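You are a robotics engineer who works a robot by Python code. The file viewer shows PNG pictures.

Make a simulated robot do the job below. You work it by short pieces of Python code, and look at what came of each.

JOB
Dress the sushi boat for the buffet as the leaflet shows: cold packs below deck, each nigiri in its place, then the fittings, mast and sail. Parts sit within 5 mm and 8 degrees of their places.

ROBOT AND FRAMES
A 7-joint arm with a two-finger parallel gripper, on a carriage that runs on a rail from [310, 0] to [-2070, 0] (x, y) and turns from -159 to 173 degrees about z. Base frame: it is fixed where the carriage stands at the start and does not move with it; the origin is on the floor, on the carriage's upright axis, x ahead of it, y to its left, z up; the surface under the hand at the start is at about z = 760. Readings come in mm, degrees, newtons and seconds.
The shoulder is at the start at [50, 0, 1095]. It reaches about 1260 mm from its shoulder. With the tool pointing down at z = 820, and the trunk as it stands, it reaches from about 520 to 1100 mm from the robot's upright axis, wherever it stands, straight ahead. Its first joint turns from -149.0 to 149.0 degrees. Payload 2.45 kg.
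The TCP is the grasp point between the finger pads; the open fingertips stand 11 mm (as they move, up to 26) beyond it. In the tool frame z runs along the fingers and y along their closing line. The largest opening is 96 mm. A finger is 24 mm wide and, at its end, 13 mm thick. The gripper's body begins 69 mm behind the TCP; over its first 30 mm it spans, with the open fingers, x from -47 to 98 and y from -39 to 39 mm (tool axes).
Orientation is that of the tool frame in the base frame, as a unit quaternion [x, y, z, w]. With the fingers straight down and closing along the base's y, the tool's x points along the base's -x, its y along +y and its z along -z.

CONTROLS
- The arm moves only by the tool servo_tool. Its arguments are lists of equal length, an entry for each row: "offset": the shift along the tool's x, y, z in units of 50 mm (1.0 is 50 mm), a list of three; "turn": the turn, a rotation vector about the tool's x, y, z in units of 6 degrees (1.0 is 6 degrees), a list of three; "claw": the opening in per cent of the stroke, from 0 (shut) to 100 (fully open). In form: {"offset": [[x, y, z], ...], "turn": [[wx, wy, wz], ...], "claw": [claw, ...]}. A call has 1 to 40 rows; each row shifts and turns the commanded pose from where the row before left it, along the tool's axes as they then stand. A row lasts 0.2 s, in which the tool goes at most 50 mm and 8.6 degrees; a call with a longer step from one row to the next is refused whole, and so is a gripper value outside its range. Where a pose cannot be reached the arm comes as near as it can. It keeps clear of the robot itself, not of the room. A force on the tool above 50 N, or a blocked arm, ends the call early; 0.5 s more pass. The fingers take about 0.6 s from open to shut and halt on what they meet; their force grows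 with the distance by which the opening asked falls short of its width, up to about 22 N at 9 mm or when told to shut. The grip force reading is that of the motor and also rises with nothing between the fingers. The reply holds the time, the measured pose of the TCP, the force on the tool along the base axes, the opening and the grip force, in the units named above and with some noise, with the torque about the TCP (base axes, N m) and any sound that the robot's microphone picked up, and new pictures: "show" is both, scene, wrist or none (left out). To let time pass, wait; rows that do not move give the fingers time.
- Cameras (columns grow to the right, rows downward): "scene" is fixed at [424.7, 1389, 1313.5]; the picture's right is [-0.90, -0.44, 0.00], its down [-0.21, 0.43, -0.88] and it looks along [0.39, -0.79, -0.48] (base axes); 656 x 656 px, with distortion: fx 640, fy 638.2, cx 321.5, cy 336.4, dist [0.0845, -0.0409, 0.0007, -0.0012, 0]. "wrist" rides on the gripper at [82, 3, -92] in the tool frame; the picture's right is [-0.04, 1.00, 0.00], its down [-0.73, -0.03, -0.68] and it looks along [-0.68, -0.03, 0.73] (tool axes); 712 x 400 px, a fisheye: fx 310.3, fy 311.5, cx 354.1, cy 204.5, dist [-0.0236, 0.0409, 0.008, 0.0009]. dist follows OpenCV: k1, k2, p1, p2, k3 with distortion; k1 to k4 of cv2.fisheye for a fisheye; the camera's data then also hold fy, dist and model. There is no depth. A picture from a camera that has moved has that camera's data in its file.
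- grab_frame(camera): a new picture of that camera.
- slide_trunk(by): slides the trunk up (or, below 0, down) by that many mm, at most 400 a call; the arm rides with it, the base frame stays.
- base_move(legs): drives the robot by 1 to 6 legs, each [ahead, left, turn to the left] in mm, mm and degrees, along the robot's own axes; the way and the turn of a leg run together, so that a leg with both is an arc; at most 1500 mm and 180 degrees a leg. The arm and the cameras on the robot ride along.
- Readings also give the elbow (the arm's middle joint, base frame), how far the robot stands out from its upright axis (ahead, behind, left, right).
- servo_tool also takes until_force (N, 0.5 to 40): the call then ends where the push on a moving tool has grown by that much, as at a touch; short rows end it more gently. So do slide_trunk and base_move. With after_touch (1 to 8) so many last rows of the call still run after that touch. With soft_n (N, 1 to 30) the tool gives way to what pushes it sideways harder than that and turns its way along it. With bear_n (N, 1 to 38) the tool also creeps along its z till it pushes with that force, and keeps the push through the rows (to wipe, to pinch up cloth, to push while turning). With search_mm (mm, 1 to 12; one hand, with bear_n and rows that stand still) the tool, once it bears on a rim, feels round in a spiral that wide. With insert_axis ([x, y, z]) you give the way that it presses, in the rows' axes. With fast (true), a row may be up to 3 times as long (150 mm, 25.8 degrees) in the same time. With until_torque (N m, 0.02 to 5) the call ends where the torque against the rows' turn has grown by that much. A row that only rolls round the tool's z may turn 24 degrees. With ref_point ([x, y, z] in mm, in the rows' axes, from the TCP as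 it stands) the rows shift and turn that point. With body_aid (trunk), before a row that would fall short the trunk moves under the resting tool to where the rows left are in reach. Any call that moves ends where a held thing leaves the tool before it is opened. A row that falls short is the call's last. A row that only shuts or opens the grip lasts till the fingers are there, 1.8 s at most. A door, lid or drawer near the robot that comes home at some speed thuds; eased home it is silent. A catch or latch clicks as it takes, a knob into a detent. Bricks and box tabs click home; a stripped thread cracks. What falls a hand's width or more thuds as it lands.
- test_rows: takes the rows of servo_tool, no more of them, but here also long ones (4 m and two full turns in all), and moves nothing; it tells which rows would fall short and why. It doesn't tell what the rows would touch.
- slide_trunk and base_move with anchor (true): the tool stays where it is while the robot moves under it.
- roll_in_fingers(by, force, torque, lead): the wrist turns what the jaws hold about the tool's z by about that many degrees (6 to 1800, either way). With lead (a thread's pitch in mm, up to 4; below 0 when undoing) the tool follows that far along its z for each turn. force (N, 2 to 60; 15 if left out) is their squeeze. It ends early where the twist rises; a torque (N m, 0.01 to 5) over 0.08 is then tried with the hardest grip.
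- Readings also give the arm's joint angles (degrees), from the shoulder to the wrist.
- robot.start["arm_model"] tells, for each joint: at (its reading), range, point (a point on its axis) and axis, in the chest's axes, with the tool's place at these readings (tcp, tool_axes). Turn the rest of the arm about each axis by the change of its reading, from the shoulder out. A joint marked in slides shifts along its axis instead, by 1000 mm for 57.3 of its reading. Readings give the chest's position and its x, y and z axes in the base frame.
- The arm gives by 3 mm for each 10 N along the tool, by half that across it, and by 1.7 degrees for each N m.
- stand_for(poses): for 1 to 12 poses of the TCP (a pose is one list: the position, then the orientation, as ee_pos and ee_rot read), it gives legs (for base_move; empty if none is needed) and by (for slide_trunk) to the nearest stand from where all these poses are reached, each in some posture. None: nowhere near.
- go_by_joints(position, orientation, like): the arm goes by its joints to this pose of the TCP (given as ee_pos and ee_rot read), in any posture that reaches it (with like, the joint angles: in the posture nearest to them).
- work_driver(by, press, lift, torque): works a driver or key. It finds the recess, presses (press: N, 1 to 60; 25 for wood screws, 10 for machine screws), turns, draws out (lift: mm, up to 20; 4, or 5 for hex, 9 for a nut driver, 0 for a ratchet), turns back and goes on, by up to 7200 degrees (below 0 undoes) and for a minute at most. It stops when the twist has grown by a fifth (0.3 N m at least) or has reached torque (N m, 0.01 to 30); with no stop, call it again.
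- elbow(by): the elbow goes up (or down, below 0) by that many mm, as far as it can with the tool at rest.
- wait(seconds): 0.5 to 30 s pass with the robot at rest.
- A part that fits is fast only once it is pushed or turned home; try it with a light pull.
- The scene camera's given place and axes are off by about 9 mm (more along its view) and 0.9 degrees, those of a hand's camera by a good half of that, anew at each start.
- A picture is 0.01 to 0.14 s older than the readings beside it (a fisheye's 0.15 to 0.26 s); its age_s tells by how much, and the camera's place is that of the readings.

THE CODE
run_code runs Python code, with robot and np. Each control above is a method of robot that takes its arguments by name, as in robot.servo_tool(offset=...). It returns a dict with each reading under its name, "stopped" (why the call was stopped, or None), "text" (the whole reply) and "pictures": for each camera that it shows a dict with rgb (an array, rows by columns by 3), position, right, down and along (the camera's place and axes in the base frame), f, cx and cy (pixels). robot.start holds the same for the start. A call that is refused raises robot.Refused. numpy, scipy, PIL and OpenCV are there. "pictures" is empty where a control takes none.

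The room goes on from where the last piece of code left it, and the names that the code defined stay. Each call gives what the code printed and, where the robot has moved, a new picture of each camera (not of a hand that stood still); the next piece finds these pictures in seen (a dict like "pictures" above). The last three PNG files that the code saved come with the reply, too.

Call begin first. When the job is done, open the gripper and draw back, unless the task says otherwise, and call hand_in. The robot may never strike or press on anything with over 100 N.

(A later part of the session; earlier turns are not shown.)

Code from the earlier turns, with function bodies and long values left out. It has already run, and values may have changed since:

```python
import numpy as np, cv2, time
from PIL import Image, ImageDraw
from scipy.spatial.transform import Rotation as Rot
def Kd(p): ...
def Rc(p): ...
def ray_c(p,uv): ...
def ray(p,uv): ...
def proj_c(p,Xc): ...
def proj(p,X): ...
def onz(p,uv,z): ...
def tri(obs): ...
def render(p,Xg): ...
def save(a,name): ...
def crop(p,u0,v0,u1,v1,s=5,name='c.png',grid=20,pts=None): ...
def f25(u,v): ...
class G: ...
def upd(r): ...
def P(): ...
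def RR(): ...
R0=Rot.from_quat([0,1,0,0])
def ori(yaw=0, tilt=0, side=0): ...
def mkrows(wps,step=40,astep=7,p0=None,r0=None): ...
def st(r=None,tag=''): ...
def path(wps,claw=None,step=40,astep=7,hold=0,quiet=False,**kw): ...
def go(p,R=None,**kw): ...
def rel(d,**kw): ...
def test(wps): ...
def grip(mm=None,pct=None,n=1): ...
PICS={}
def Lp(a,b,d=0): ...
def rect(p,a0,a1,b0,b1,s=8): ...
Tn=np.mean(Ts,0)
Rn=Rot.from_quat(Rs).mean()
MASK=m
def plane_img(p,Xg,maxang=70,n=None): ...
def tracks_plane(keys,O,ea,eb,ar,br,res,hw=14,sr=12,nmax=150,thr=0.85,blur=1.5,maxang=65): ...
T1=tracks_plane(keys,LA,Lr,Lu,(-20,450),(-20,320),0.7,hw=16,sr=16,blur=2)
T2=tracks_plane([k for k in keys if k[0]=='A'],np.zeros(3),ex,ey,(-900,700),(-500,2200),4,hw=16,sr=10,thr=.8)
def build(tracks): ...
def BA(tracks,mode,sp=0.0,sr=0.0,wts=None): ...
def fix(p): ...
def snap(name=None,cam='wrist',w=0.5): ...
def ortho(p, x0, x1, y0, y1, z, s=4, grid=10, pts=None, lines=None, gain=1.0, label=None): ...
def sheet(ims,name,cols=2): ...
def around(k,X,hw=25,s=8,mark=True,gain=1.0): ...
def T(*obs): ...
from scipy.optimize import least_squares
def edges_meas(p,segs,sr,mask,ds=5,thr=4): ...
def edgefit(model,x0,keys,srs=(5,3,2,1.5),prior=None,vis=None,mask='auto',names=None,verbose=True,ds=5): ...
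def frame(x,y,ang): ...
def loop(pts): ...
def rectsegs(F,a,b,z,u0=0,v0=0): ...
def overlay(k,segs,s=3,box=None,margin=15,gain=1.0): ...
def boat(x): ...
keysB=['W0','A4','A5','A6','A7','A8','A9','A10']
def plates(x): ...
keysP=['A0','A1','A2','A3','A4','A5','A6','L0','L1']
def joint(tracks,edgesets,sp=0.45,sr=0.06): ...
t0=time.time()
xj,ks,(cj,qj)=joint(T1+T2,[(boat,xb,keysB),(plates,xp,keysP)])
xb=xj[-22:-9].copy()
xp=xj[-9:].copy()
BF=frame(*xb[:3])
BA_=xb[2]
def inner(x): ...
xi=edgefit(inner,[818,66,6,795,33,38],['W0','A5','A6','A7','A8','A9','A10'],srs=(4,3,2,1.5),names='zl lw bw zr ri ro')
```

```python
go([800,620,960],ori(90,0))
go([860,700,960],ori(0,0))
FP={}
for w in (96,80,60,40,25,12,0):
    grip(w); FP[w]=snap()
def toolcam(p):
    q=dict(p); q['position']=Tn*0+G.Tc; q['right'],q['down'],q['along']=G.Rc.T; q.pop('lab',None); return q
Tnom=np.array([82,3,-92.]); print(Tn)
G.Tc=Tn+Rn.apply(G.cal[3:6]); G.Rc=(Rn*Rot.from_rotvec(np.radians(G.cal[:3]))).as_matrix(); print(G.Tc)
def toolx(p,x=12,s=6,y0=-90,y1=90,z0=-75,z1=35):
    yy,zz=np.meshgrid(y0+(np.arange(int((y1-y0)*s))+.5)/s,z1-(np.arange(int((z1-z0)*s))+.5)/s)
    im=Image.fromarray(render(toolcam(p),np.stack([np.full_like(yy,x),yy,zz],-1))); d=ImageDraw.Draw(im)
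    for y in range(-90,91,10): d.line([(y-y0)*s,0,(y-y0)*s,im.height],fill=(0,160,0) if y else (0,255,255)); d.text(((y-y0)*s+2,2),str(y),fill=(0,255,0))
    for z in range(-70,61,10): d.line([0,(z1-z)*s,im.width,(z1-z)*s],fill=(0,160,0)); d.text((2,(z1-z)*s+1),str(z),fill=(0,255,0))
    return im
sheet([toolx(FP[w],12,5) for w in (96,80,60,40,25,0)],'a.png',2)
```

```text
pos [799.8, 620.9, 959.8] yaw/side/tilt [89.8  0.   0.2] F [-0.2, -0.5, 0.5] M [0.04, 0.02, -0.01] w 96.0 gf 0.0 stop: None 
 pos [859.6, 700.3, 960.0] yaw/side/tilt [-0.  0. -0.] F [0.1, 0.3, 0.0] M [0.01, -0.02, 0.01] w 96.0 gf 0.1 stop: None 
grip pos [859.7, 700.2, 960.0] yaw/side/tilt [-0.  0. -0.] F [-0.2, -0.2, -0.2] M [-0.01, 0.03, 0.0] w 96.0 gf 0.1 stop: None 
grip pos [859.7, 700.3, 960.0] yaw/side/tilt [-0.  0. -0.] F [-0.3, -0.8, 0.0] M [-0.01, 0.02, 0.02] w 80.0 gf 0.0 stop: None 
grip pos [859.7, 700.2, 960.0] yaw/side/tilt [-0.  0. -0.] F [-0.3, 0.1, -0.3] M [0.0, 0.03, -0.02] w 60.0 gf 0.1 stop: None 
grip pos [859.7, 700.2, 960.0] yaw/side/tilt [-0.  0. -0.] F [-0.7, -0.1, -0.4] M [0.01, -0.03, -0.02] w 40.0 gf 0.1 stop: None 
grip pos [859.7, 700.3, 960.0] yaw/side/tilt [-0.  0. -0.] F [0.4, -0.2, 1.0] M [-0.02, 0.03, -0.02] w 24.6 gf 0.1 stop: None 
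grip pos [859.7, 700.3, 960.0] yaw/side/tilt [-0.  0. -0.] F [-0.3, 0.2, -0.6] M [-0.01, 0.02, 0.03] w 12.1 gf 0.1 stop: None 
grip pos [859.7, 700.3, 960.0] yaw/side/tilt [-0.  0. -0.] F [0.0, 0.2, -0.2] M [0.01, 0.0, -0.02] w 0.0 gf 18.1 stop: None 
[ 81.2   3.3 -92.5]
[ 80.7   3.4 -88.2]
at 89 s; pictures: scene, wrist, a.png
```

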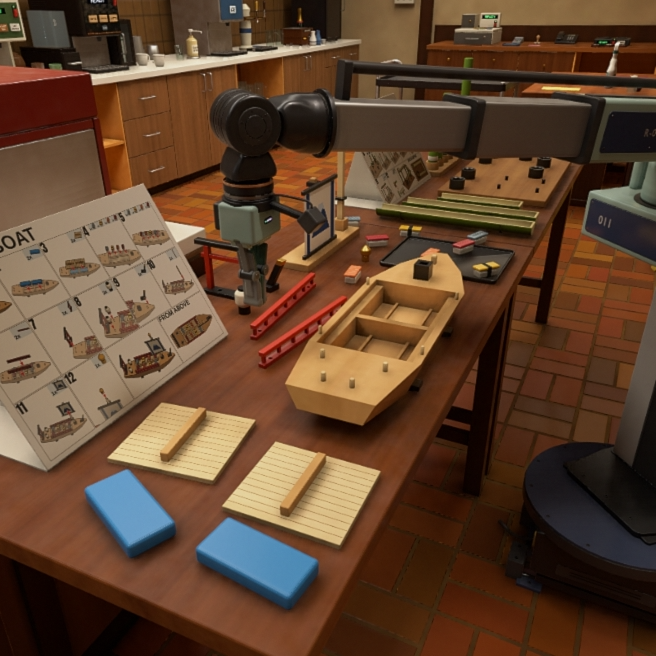

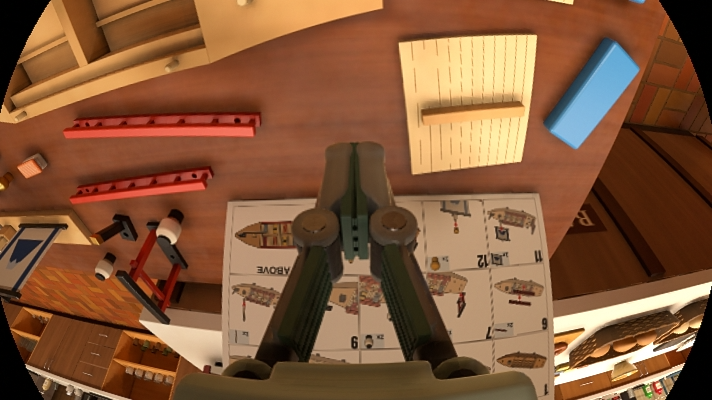

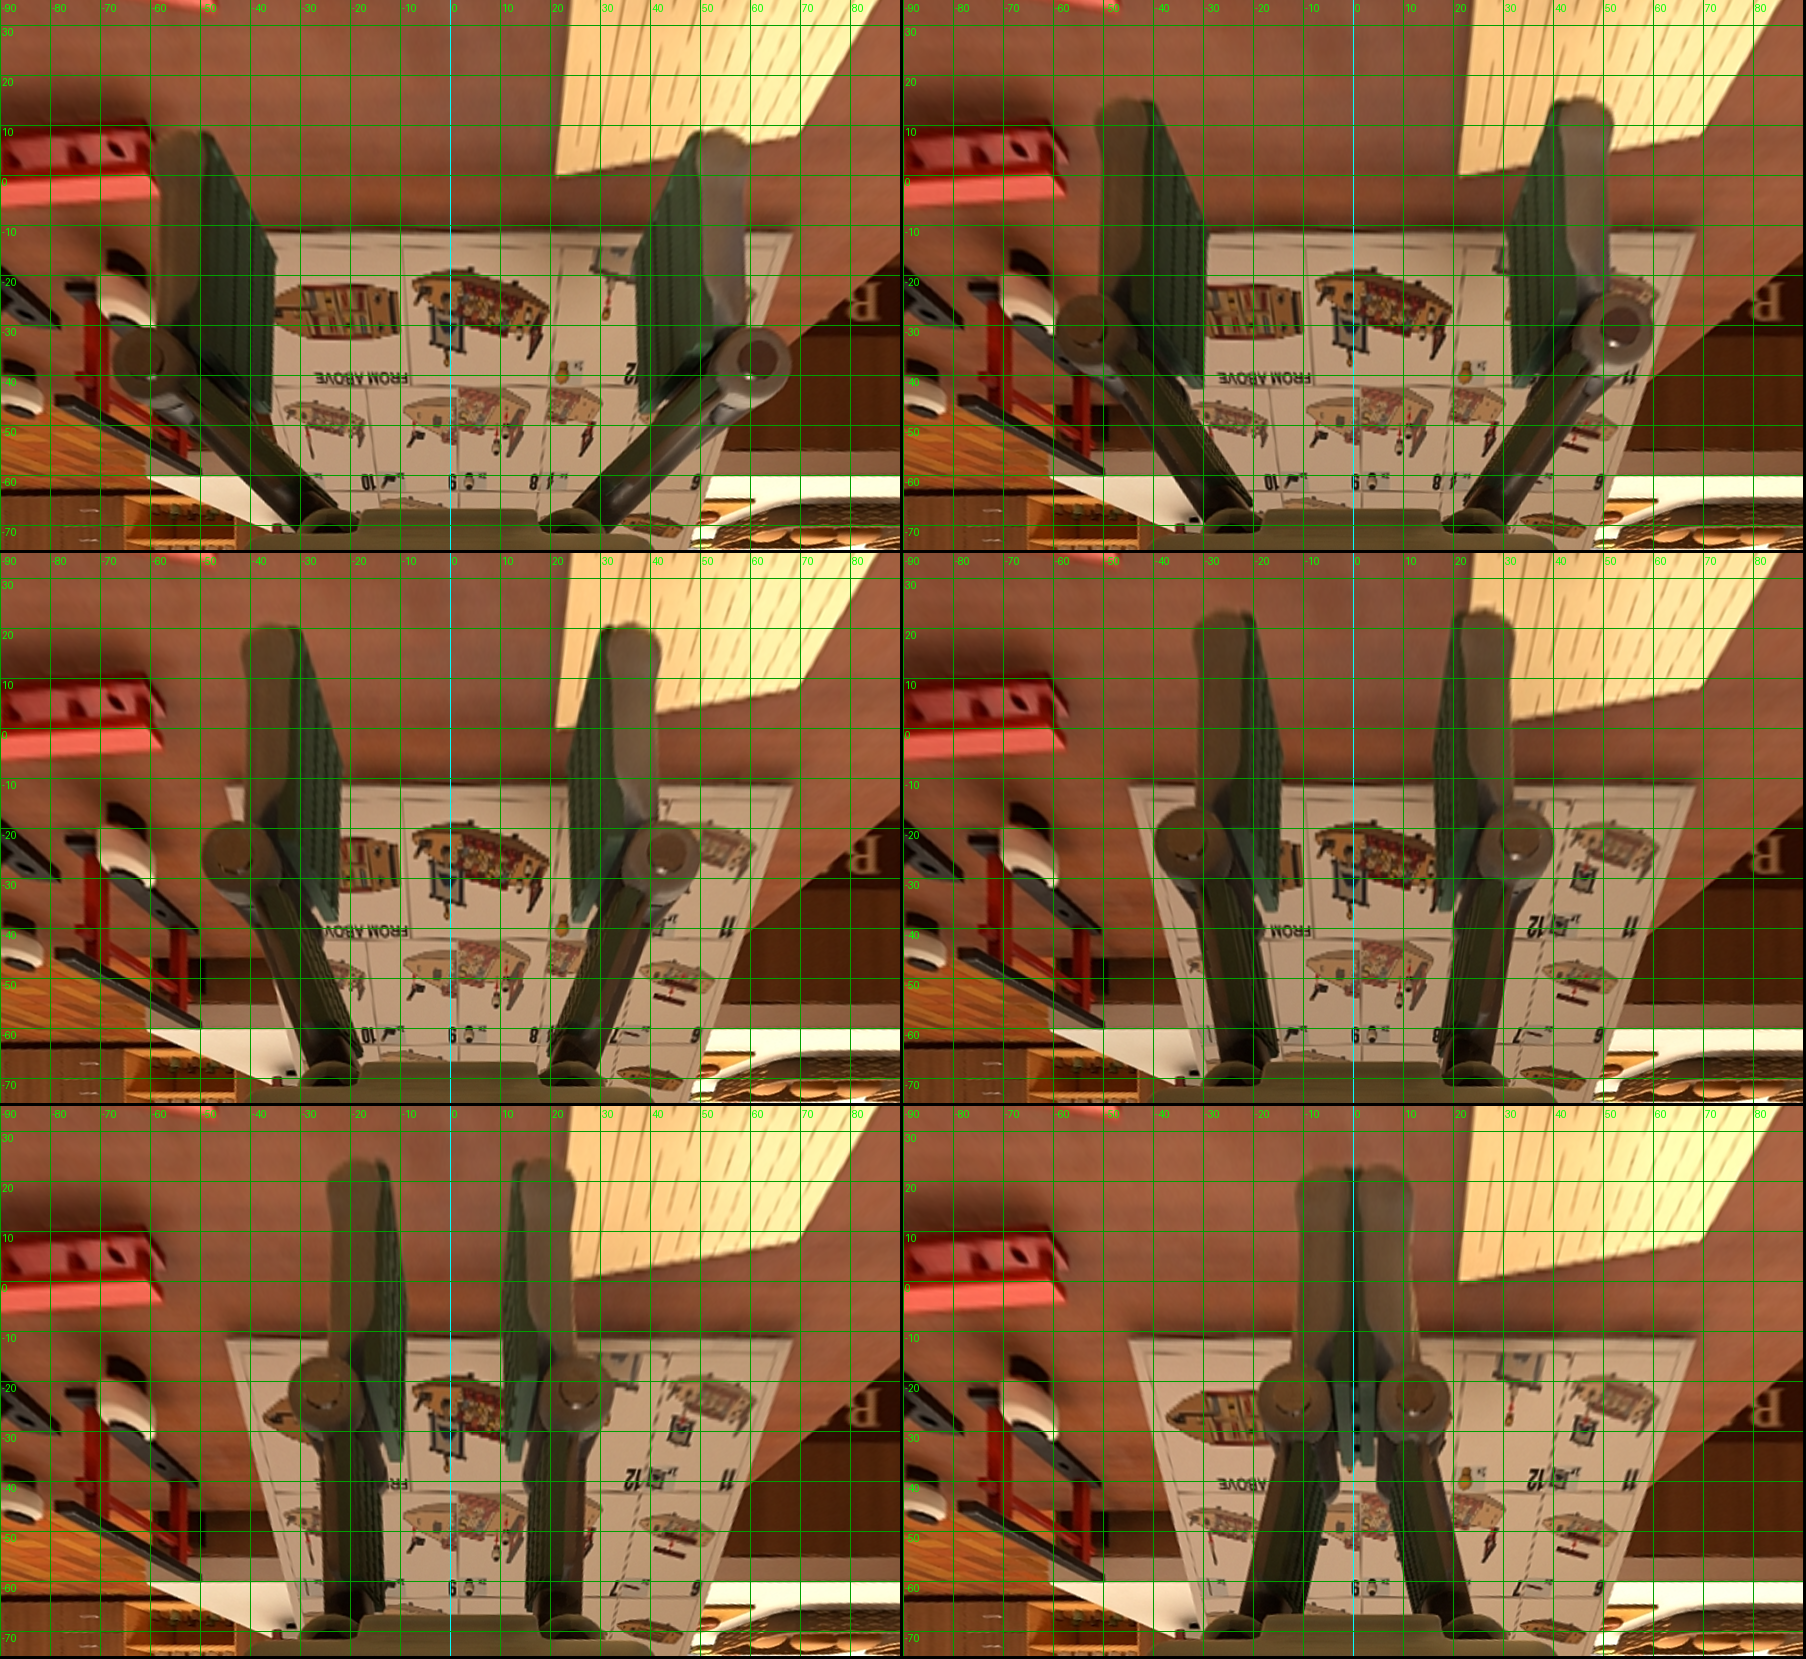

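```python
def tipz(w): return float(np.interp(w,[0,25,40,60,80,96],[25,26,25.3,22.8,17.5,11]))
go([900,680,800],ori(0,0))
r=go([900,680,775],ori(0,0),step=1.5,until_force=3); print(r['text'])
r=upd(robot.wait(seconds=0.5)); st()
go([900,680,860],ori(0,0))
def packs(x):
    S=[]
    for q in (x[0:3],x[3:6]):
        F=frame(*q); a,b,z=x[6:9]
        S+=[(F(-a+6,b,z),F(a-6,b,z)),(F(-a+6,-b,z),F(a-6,-b,z)),(F(a,-b+6,z),F(a,b-6,z)),(F(-a,-b+6,z),F(-a,b-6,z))]
    return S
sheet([ortho(k,620,990,890,1050,779,3,10) for k in ('A0','A1','A2','A4')],'a.png',4)
```

```text
pos [900.5, 679.1, 800.0] yaw/side/tilt [-0.  0. -0.] F [0.3, -0.4, -0.5] M [-0.02, -0.01, -0.01] w 0.0 gf 17.9 stop: None 
 pos [899.9, 679.4, 784.2] yaw/side/tilt [-0.  0. -0.] F [0.7, -0.8, 1.0] M [0.0, -0.01, -0.02] w 0.0 gf 18.4 stop: stopped in row 13: the force on the tool changed by as much as was asked; the commanded pose now lies on the row's line, as far along as the tool got 
time: 93.7
ee_pos: [899.9, 679.4, 784.2]
ee_rot: [0.0, 1.0, 0.0, 0.0]
force: [0.7, -0.8, 1.0]
moment: [0.0, -0.01, -0.02]
grip_width: 0.0
gripper_force: 18.4
joint angles: [-4.2, 83.8, 11.4, 11.5, 0.0, -83.7, 48.9]
elbow: [834.5, 605.4, 1010.8]
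joints allow a turn about the tool's z of: [120.0, -220.0]
trunk travel left (down, up): [-600.0, 110.0]
robot x, y, heading: [302.8, -0.8, 45.0]
stands out: [948.0, 1920.0, 1907.0, 239.0]
chest position: [303.5, 0.9, 1095.7]
chest axes: [[0.7096, 0.7046, 0.0], [-0.7046, 0.7096, 0.0], [0.0, 0.0, 1.0]]
stopped in row 13: the force on the tool changed by as much as was asked; the commanded pose now lies on the row's line, as far along as the tool got
 pos [899.9, 679.3, 784.2] yaw/side/tilt [-0.  0. -0.] F [0.6, -0.5, 0.3] M [-0.01, -0.02, -0.01] w 0.0 gf 17.8 stop: None 
 pos [900.9, 681.0, 860.8] yaw/side/tilt [-0.  0. -0.] F [0.3, 0.1, 0.6] M [0.01, -0.01, 0.02] w 0.0 gf 17.9 stop: None
at 95 s; pictures: scene, wrist, a.png
```

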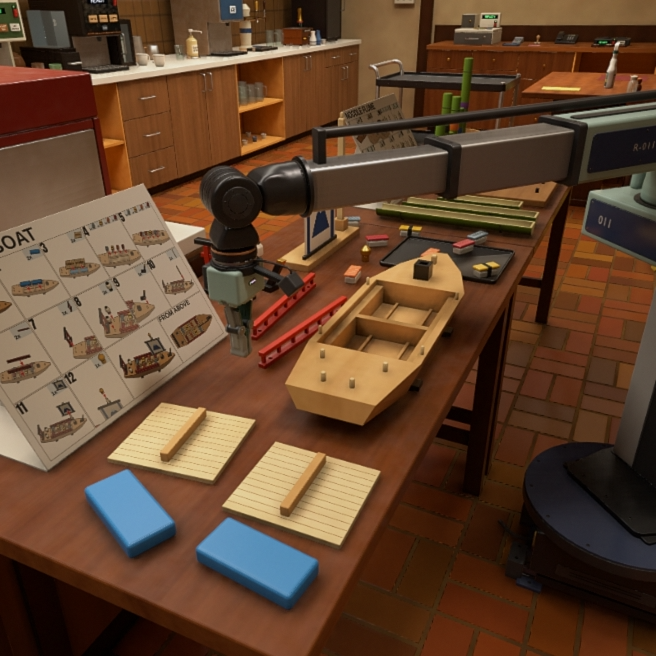

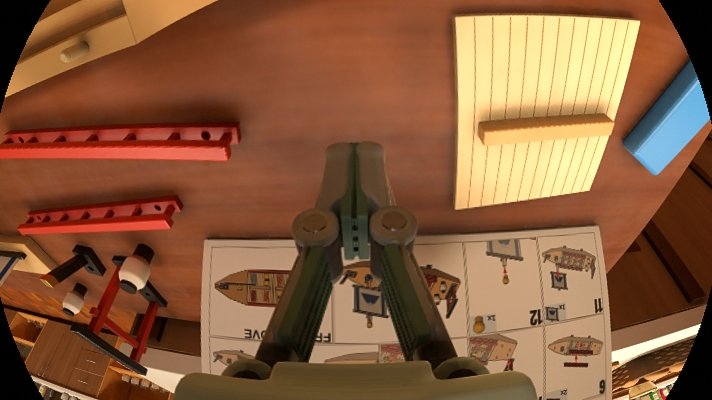

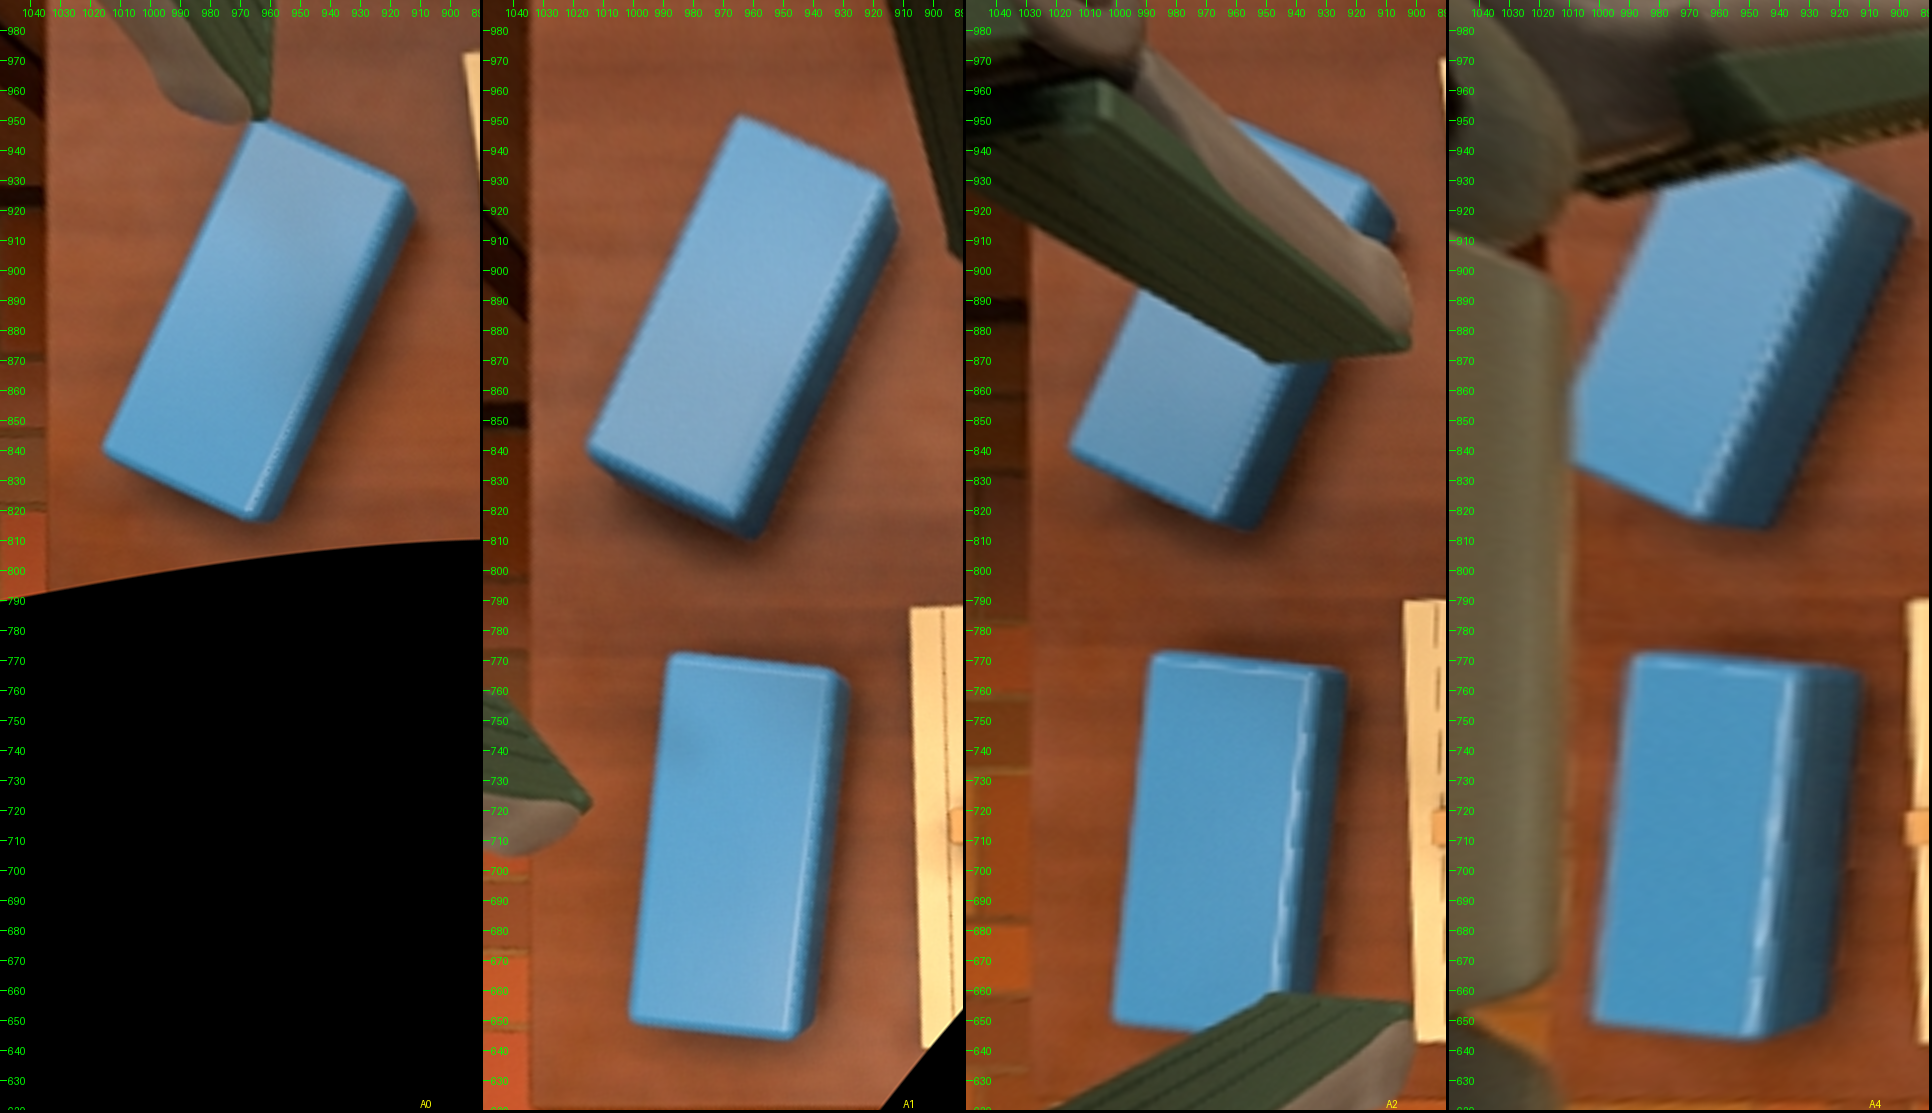

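```python
def floorm(x):
    zf,=x; F=BF
    return [(F(-30,140,zf),F(30,140,zf)),(F(-30,-140,zf),F(30,-140,zf))]
edgefit(floorm,[783],['W0','A7','A8','A9','A10'],srs=(3,2,1.5),names='zf')
grip(96)
path([([860,760,900],ori(0,0)),([720,965,880],ori(-6,0))]); snap('K0')
go([710,980,870],ori(84,0)); snap('K1')
go([850,930,880],ori(20,5)); snap('K2')
sheet([ortho(k,620,990,890,1050,781,3,10) for k in ('K0','K1','K2')],'a.png',4)
```

```text
fit {'zf': 781.54} | res [(14, 0.23), (10, 0.18), (25, 0.2), (12, 0.17), (24, 0.11)]
grip pos [900.9, 681.1, 861.0] yaw/side/tilt [-0.  0. -0.] F [0.4, -0.7, 0.5] M [-0.01, 0.0, 0.01] w 95.9 gf 0.1 stop: None 
 pos [720.1, 965.3, 880.0] yaw/side/tilt [-6.1  0.1 -0. ] F [1.1, 0.4, -0.9] M [0.02, 0.0, 0.0] w 95.9 gf 0.1 stop: None 
 pos [708.4, 979.5, 870.6] yaw/side/tilt [84.4  0.2  0.1] F [0.4, 0.8, 0.0] M [0.0, -0.01, -0.01] w 95.9 gf 0.1 stop: None 
 pos [850.5, 930.3, 879.4] yaw/side/tilt [19.8 -0.4  4.8] F [-0.1, 1.2, 0.9] M [-0.03, -0.03, 0.01] w 95.9 gf 0.0 stop: None
at 106 s; pictures: scene, wrist, a.png
```

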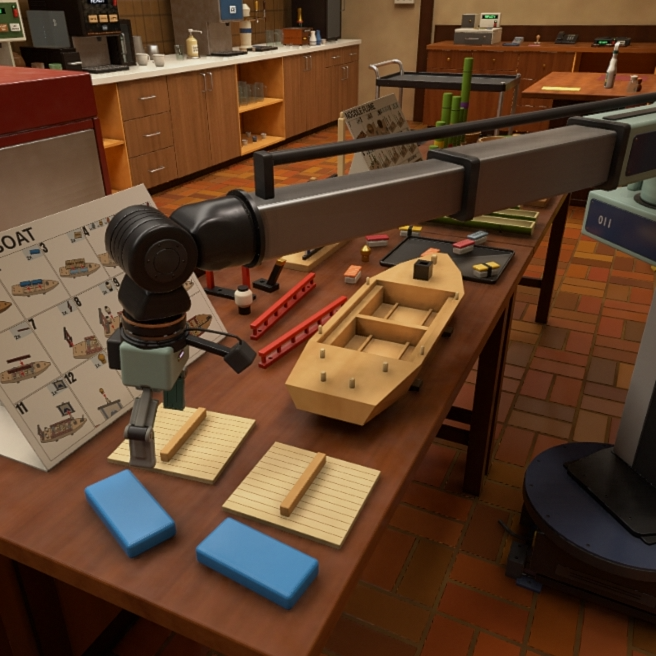

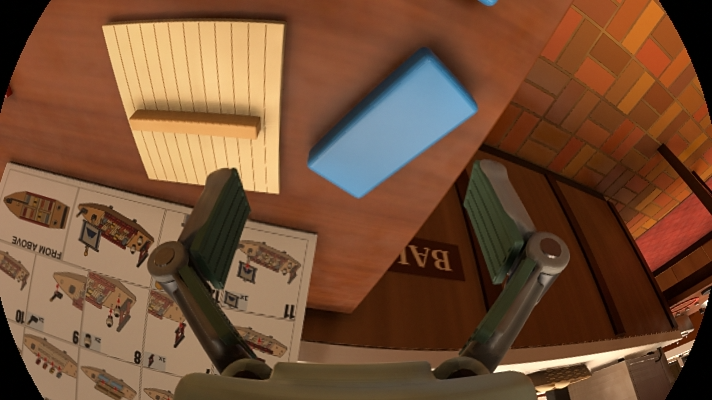

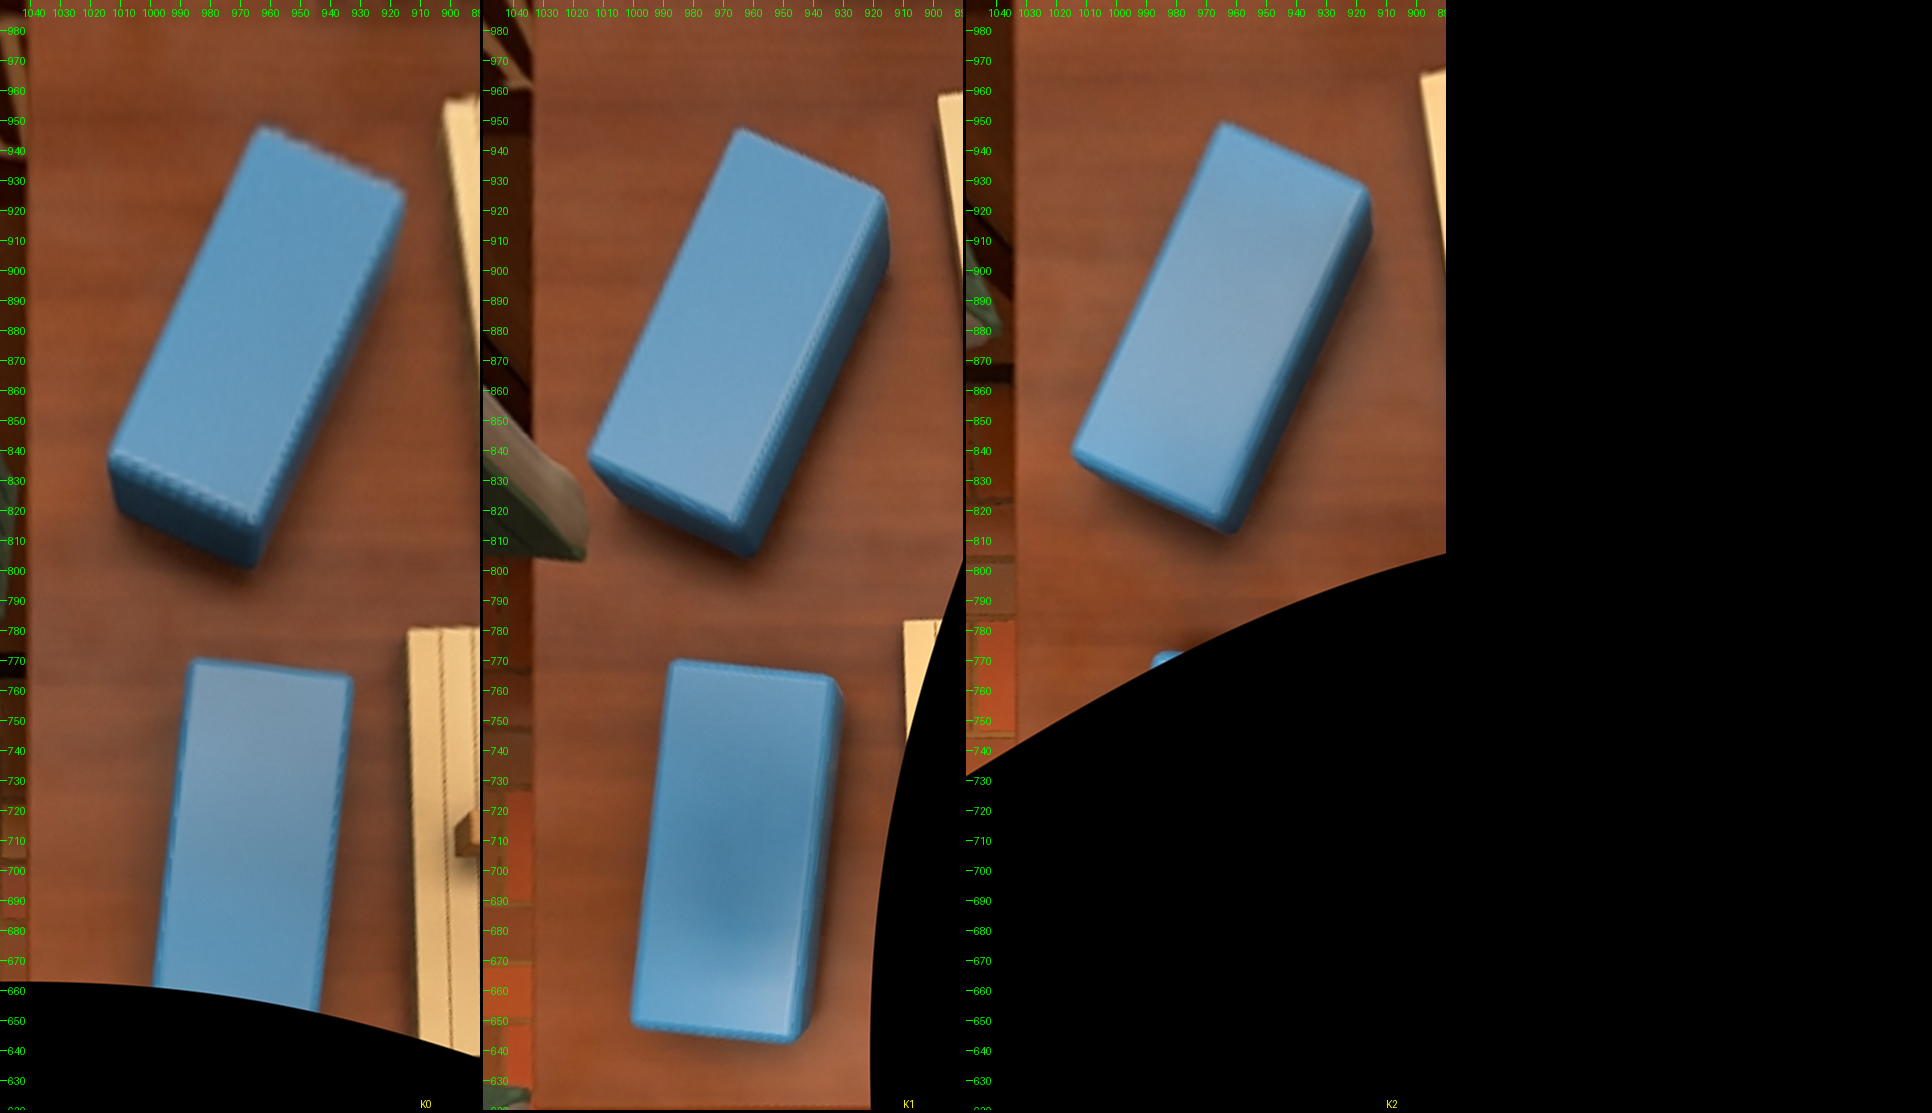

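```python
src5=r'''
G.cp=P(); G.cr=RR(); G.n=1.; G.log=[]
def resync():
    G.cp=P(); G.cr=RR(); G.n=1.
def fuse(p,R,w=1.):
    k=w/(G.n+w); G.cp=G.cp+k*(p-G.cp); G.cr=Rot.from_rotvec(k*(R*G.cr.inv()).as_rotvec())*G.cr; G.n=min(G.n+w,12)
def path(wps,claw=None,step=40,astep=7,hold=0,quiet=False,free=True,**kw):
    if claw is not None: G.claw=claw
    wps=[(p,R) for p,R in wps]
    off,turn=mkrows(wps,step,astep,G.cp,G.cr)
    off+= [[0,0,0]]*hold; turn+=[[0,0,0]]*hold
    bad=False
    for i in range(0,len(off),40):
        o=off[i:i+40];t=turn[i:i+40]
        r=upd(robot.servo_tool(offset=o,turn=t,claw=[G.claw]*len(o),**kw))
        if r['stopped'] or 'out of reach' in r['text']: bad=True; break
    if bad or 'bear_n' in kw or 'soft_n' in kw or 'after_touch' in kw:
        resync()
        if 'out of reach' in r['text']: print('!!! OUT OF REACH', [l for l in r['text'].split('\n') if 'reach' in l])
    else:
        G.cp=np.array(wps[-1][0],float)
        for p,R in wps:
            if R is not None: G.cr=R
        e=P()-G.cp; er=np.degrees((RR()*G.cr.inv()).as_rotvec()); G.log.append(np.r_[e,er])
        if np.linalg.norm(e)>4 or np.linalg.norm(er)>1.5: print('!! lands off',e,er)
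        if free and np.linalg.norm(r['force'][:2])<3 and abs(r['force'][2])<5: fuse(P(),RR())
    for l in r['text'].split('\n'):
        if any(w in l for w in('sound','heard','thud','click','crack','left the')): print('>>',l)
    if not quiet or r['stopped']: st(r)
    return r
def go(p,R=None,**kw): return path([(p,R)],**kw)
def rel(d,**kw): return go(G.cp+np.array(d,float),None,**kw)
def campose(p):
    Rt=Rot.from_matrix(Rc(p)@G.Rc.T); return p['position']-Rt.apply(G.Tc),Rt
def ang(R):
    e=(R*R0.inv()).as_euler('ZXY',degrees=True); return np.round([e[0],e[1],-e[2]],2)
'''
open('h5.py','w').write(src5); exec(src5)
Tn=np.array([82,3,-92.])*0+Tn
rows=[]
for i,(q,R_) in enumerate([([760,930,900],ori(10)),([740,850,920],ori(40)),([800,800,900],ori(-30)),([700,900,930],ori(60)),([700,950,880],ori(-20)),([760,900,880],ori(0)),([706,960,850],ori(-6.1)),([706.5,966.5,830],ori(-6.1))]):
    go(q,R_,quiet=True,free=False); p=snap(); c,Rt=campose(p)
    print(P()-G.cp,c-G.cp,np.round(np.degrees((RR()*G.cr.inv()).as_rotvec()),2).tolist(),np.round(np.degrees((Rt*G.cr.inv()).as_rotvec()),2).tolist()); rows.append(np.r_[P()-G.cp,c-G.cp])
rows=np.array(rows); print(np.round(rows.mean(0),2).tolist(),np.round(rows.std(0),2).tolist())
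```

```text
[-0.5 -1.1  2.2] [-0.8  0.   1. ] [0.22, 0.13, -0.13] [0.34, 0.11, -0.06]
[-0.3 -0.8 -0.5] [ 0.7 -0.6  0.6] [0.15, -0.07, -0.23] [0.2, -0.03, -0.24]
[-0.3 -1.3 -0.2] [ 0.2  0.4 -0.4] [0.08, -0.14, -0.27] [0.28, -0.11, -0.21]
[ 0.1  0.1 -0.7] [-1.3 -0.9  0.8] [0.21, -0.14, -0.16] [0.1, -0.12, -0.28]
[0.  0.1 0.8] [0.4 0.4 0.2] [0.0, 0.0, -0.15] [-0.0, 0.09, -0.29]
[-0.2 -1.  -0.7] [-0.7  1.5 -0.1] [0.0, 0.23, -0.34] [0.09, 0.11, -0.3]
[0.  0.9 0.7] [-1.   0.7  0.8] [0.0, 0.0, -0.09] [-0.01, 0.1, 0.02]
[-1.  -0.1  1.3] [0.2 0.3 1.9] [0.0, 0.0, -0.09] [0.02, -0.01, -0.05]
[-0.27, -0.4, 0.36, -0.29, 0.21, 0.59] [0.33, 0.72, 0.99, 0.69, 0.7, 0.66]
at 125 s; pictures: scene, wrist
```

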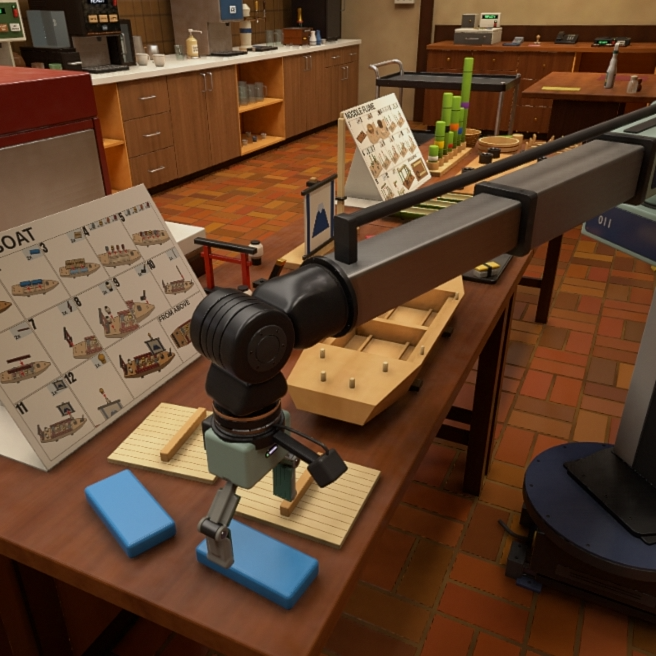

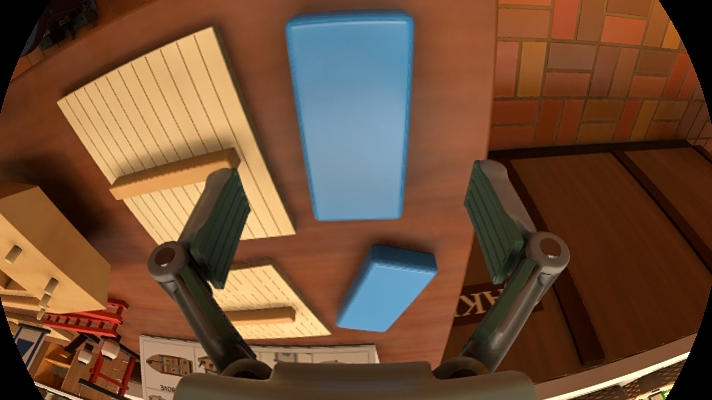

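```python
grip(74)
go([706.5,966.5,792.3],ori(-6.1),step=15)
grip(0)
upd(robot.wait(seconds=.5)); st()
go([706.5,966.5,830],None,step=15)
p=snap('H0'); st()
def inhand(p,z,s=5,x0=-80,x1=80,y0=-60,y1=60,lines=None,gain=1):
    # plane at tool z; picture up = tool +x (toward camera), right = +y
    yy,xx=np.meshgrid(y0+(np.arange(int((y1-y0)*s))+.5)/s,x1-(np.arange(int((x1-x0)*s))+.5)/s)
    a=render(toolcam(p),np.stack([xx,yy,np.full_like(xx,z)],-1)); a=(255*(a/255.)**(1/gain)).astype(np.uint8)
    im=Image.fromarray(a); d=ImageDraw.Draw(im)
    for y in range(int(np.ceil(y0/10))*10,y1,10): d.line([(y-y0)*s,0,(y-y0)*s,8],fill=(0,255,0)); d.text(((y-y0)*s-5,9),str(y),fill=(0,255,0))
    for x in range(int(np.ceil(x0/10))*10,x1,10): d.line([0,(x1-x)*s,8,(x1-x)*s],fill=(0,255,0)); d.text((10,(x1-x)*s-5),str(x),fill=(0,255,0))
    for L in (lines or []): d.line([((q[1]-y0)*s-.5,(x1-q[0])*s-.5) for q in L],fill=(0,255,255))
    return im
inhand(p,11,lines=rectsegs(frame(0,0,0),61.5,28,0)).save('a.png')
```

```text
grip pos [705.5, 966.5, 831.2] yaw/side/tilt [-6.2  0.  -0. ] F [0.1, -0.2, 0.1] M [-0.01, 0.01, 0.0] w 73.9 gf 0.1 stop: None 
 pos [705.5, 967.2, 792.2] yaw/side/tilt [-6.2 -0.1 -0.1] F [0.1, 0.0, 0.1] M [0.01, 0.0, -0.01] w 73.9 gf 0.0 stop: None 
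grip pos [705.5, 967.2, 792.4] yaw/side/tilt [-6.2  0.  -0. ] F [0.6, -0.2, 0.0] M [0.01, 0.0, 0.0] w 57.9 gf 21.3 stop: None 
 pos [705.5, 967.2, 792.4] yaw/side/tilt [-6.2  0.  -0. ] F [-0.7, 0.3, 0.5] M [-0.02, -0.01, -0.01] w 57.9 gf 22.8 stop: None 
 pos [708.1, 966.3, 829.3] yaw/side/tilt [-6.2 -0.1 -0.1] F [-0.3, -0.2, -1.8] M [0.0, -0.02, -0.01] w 57.9 gf 21.9 stop: None 
 pos [707.9, 966.5, 829.6] yaw/side/tilt [-6.2 -0.1 -0.1] F [-0.3, 0.1, -1.8] M [0.03, 0.0, -0.01] w 57.9 gf 21.7 stop: None
at 130 s; pictures: scene, wrist, a.png
```

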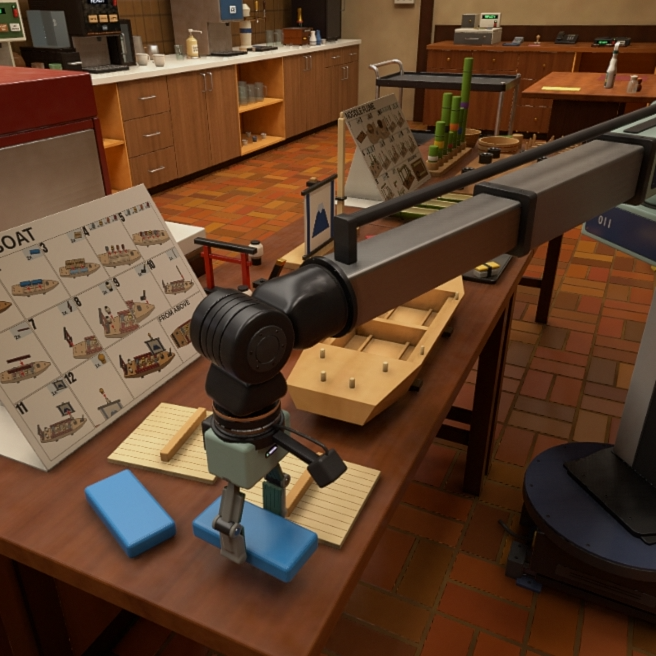

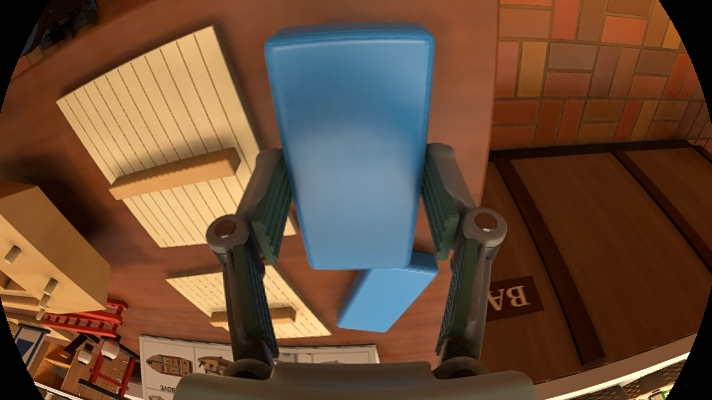

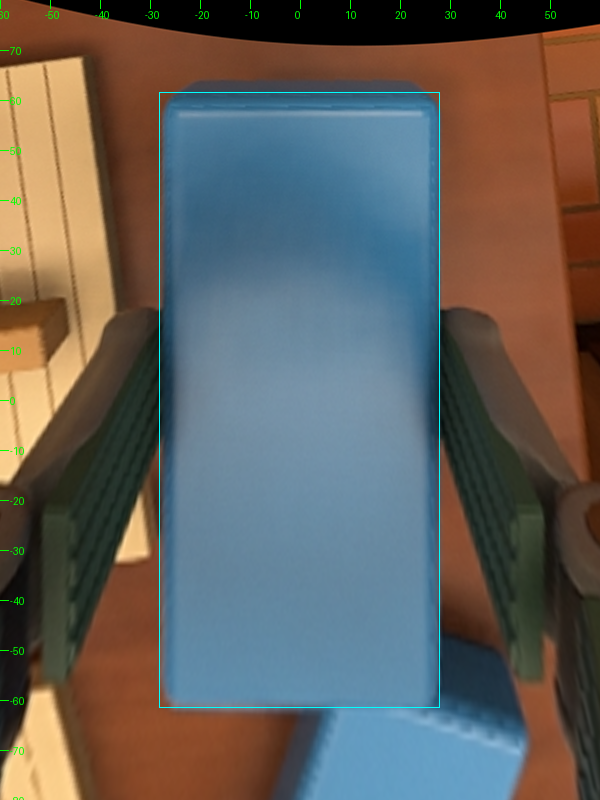

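```python
tgt=BF(0,-73,0)
path([([706.5,966.5,920],None),([tgt[0],600,920],ori(BA_-90)),([tgt[0],tgt[1],920],None),([tgt[0],tgt[1],868],None)],step=30,astep=6)
p=snap('H1'); 
xbb=edgefit(lambda x: boat(np.r_[x[:3],xb[3:]]),xb[:3],['H1'],srs=(3,2,1.5),names='x y a'); print(campose(p)[0]-G.cp)
```

```text
pos [746.1, 373.9, 866.7] yaw/side/tilt [-88.5   0.2   0. ] F [-0.3, -0.8, -1.4] M [0.0, 0.0, 0.01] w 57.9 gf 21.3 stop: None 
fit {'x': 747.0, 'y': 448.64, 'a': 1.55} | res [(104, 0.17)]
[-1.1  0.4 -1.2]
at 136 s; pictures: scene, wrist
```

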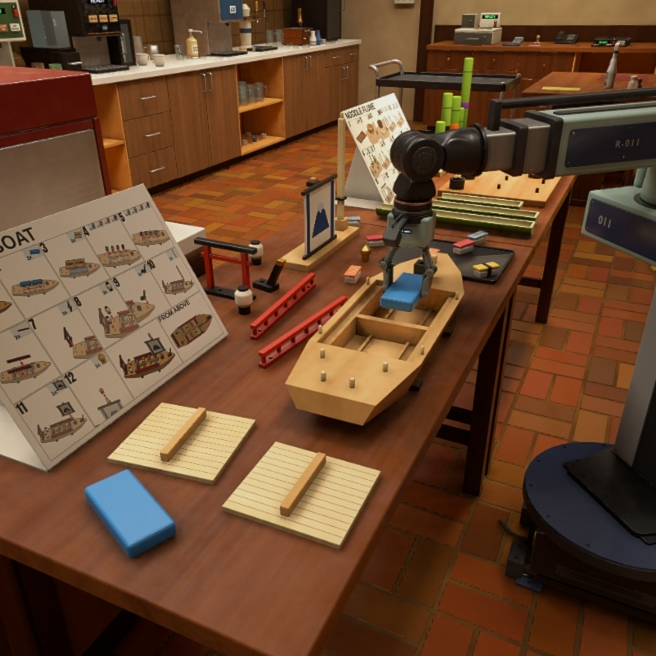

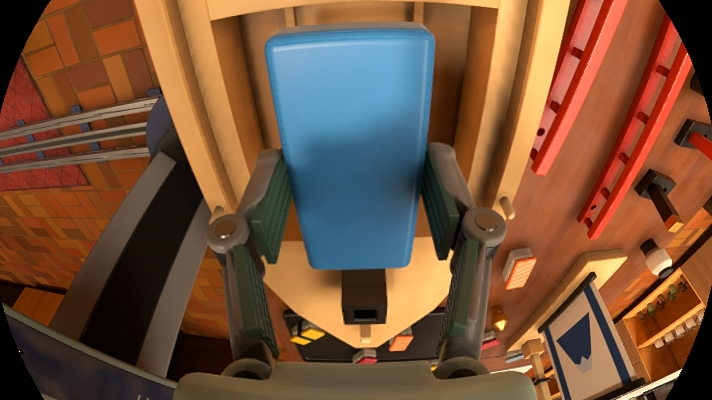

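```python
src6=r'''
def boxpts(x0,x1,y0,y1,z0,z1,n=6):
    g=np.stack(np.meshgrid(np.linspace(x0,x1,n),np.linspace(y0,y1,n),np.linspace(z0,z1,n)),-1); return g.reshape(-1,3)
def handmask(p,held=()):
    m=np.ones((400,712),np.uint8); vv,uu=np.mgrid[:400,:712]; m[np.hypot(uu-355,vv-202)>355]=0
    w=p['w']/2; t=tipz(p['w']); tc=toolcam(p); B=[]
    for sg in(1,-1):
        B+=[boxpts(-14,14,sg*(w-1),sg*(w+14),t-46,t+1),boxpts(-14,14,sg*(w+2),sg*(w+22),t-56,t-37),
            np.vstack([boxpts(-14,14,sg*(w+2),sg*(w+20),t-50,t-45),boxpts(-14,14,sg*17,sg*33,-72,-66)])]
    B+=[boxpts(*h) for h in held]
    for b in B: cv2.fillConvexPoly(m,cv2.convexHull(np.round(proj(tc,b)).astype(np.int32)),0)
    m[355:,165:545]=0
    p['mask']=cv2.erode(m,np.ones((5,5),np.uint8)); return p['mask']
def locate(p,segs,held=(),srs=(4,2.5,1.5),apply=True,sp=1.0,sa=0.12,show=None):
    mask=handmask(p,held); segs=np.array(segs); c0=p['position'].copy(); q0=Rc(p); x=np.zeros(6); cp=campose(p)[0]
    def cam(x):
        q=dict(p); R=Rot.from_rotvec(np.radians(x[3:])); q['position']=cp+R.apply(c0-cp)+x[:3]; q['right'],q['down'],q['along']=(R.as_matrix()@q0).T; return q
    edges_meas(p,segs[:1],1,mask)
    for sr in srs:
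        m=edges_meas(cam(x),segs,sr,mask); s_=segs[m[:,0].astype(int)]; X=s_[:,0]+m[:,1:2]*(s_[:,1]-s_[:,0])
        def f(x): return np.r_[((proj(cam(x),X)-m[:,2:4])*m[:,4:6]).sum(1)*m[:,6]/0.8,x[:3]/sp,x[3:]/sa]
        def loss(z):
            rho=np.array([np.log1p(z),1/(1+z),-1/(1+z)**2]); rho[0,-6:]=z[-6:];rho[1,-6:]=1;rho[2,-6:]=0; return rho
        x=least_squares(f,x,loss=loss,f_scale=max(.7,sr/3)).x
    q=cam(x); 
    for k in('position','right','down','along'): p[k]=q[k]
    c,Rt=campose(p); p['tcp']=c; p['R']=Rt
    print('locate n',len(m),'res',round(float(np.median(np.abs(f(x)[:-6]))*.8),2),'corr',np.round(x,2).tolist(),'true-cmd',np.round(c-G.cp,2).tolist(),np.round(np.degrees((Rt*G.cr.inv()).as_rotvec()),2).tolist())
    if apply: G.cp=c.copy(); G.cr=Rt; G.n=12
    if show: overlay(p,segs,2,(0,0,712,400)).save(show)
    return c,Rt
'''
open('h6.py','w').write(src6); exec(src6)
def boatsegs(inner_=True):
    S=boat(xb)
    if inner_: S=S+[s_ for i,s_ in enumerate(inner([817.8,64,6,788.1,36,36])) if i%7<3]
    return S
PACK=[(-65,65,-30,30,9,34)]
locate(PICS['H1'],boatsegs(),PACK,show='a.png')
go([tgt[0],tgt[1],835],ori(BA_-90),step=10,until_force=4,free=False)
p=snap('H2'); locate(p,boatsegs(),PACK)
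```

```text
locate n 119 res 0.12 corr [-0.34, 0.44, 0.37, 0.07, 0.01, 0.1] true-cmd [-1.47, 0.81, -0.79] [-0.04, -0.22, -0.03]
 pos [748.6, 375.0, 834.5] yaw/side/tilt [-88.4  -0.5  -0.2] F [-0.1, 0.6, -0.9] M [0.05, -0.01, -0.01] w 57.9 gf 21.6 stop: None 
locate n 108 res 0.16 corr [-1.09, -0.8, 0.46, -0.04, 0.01, -0.03] true-cmd [-0.3, 0.12, -0.31] [0.2, 0.45, -0.11]
at 138 s; pictures: scene, wrist, a.png
```

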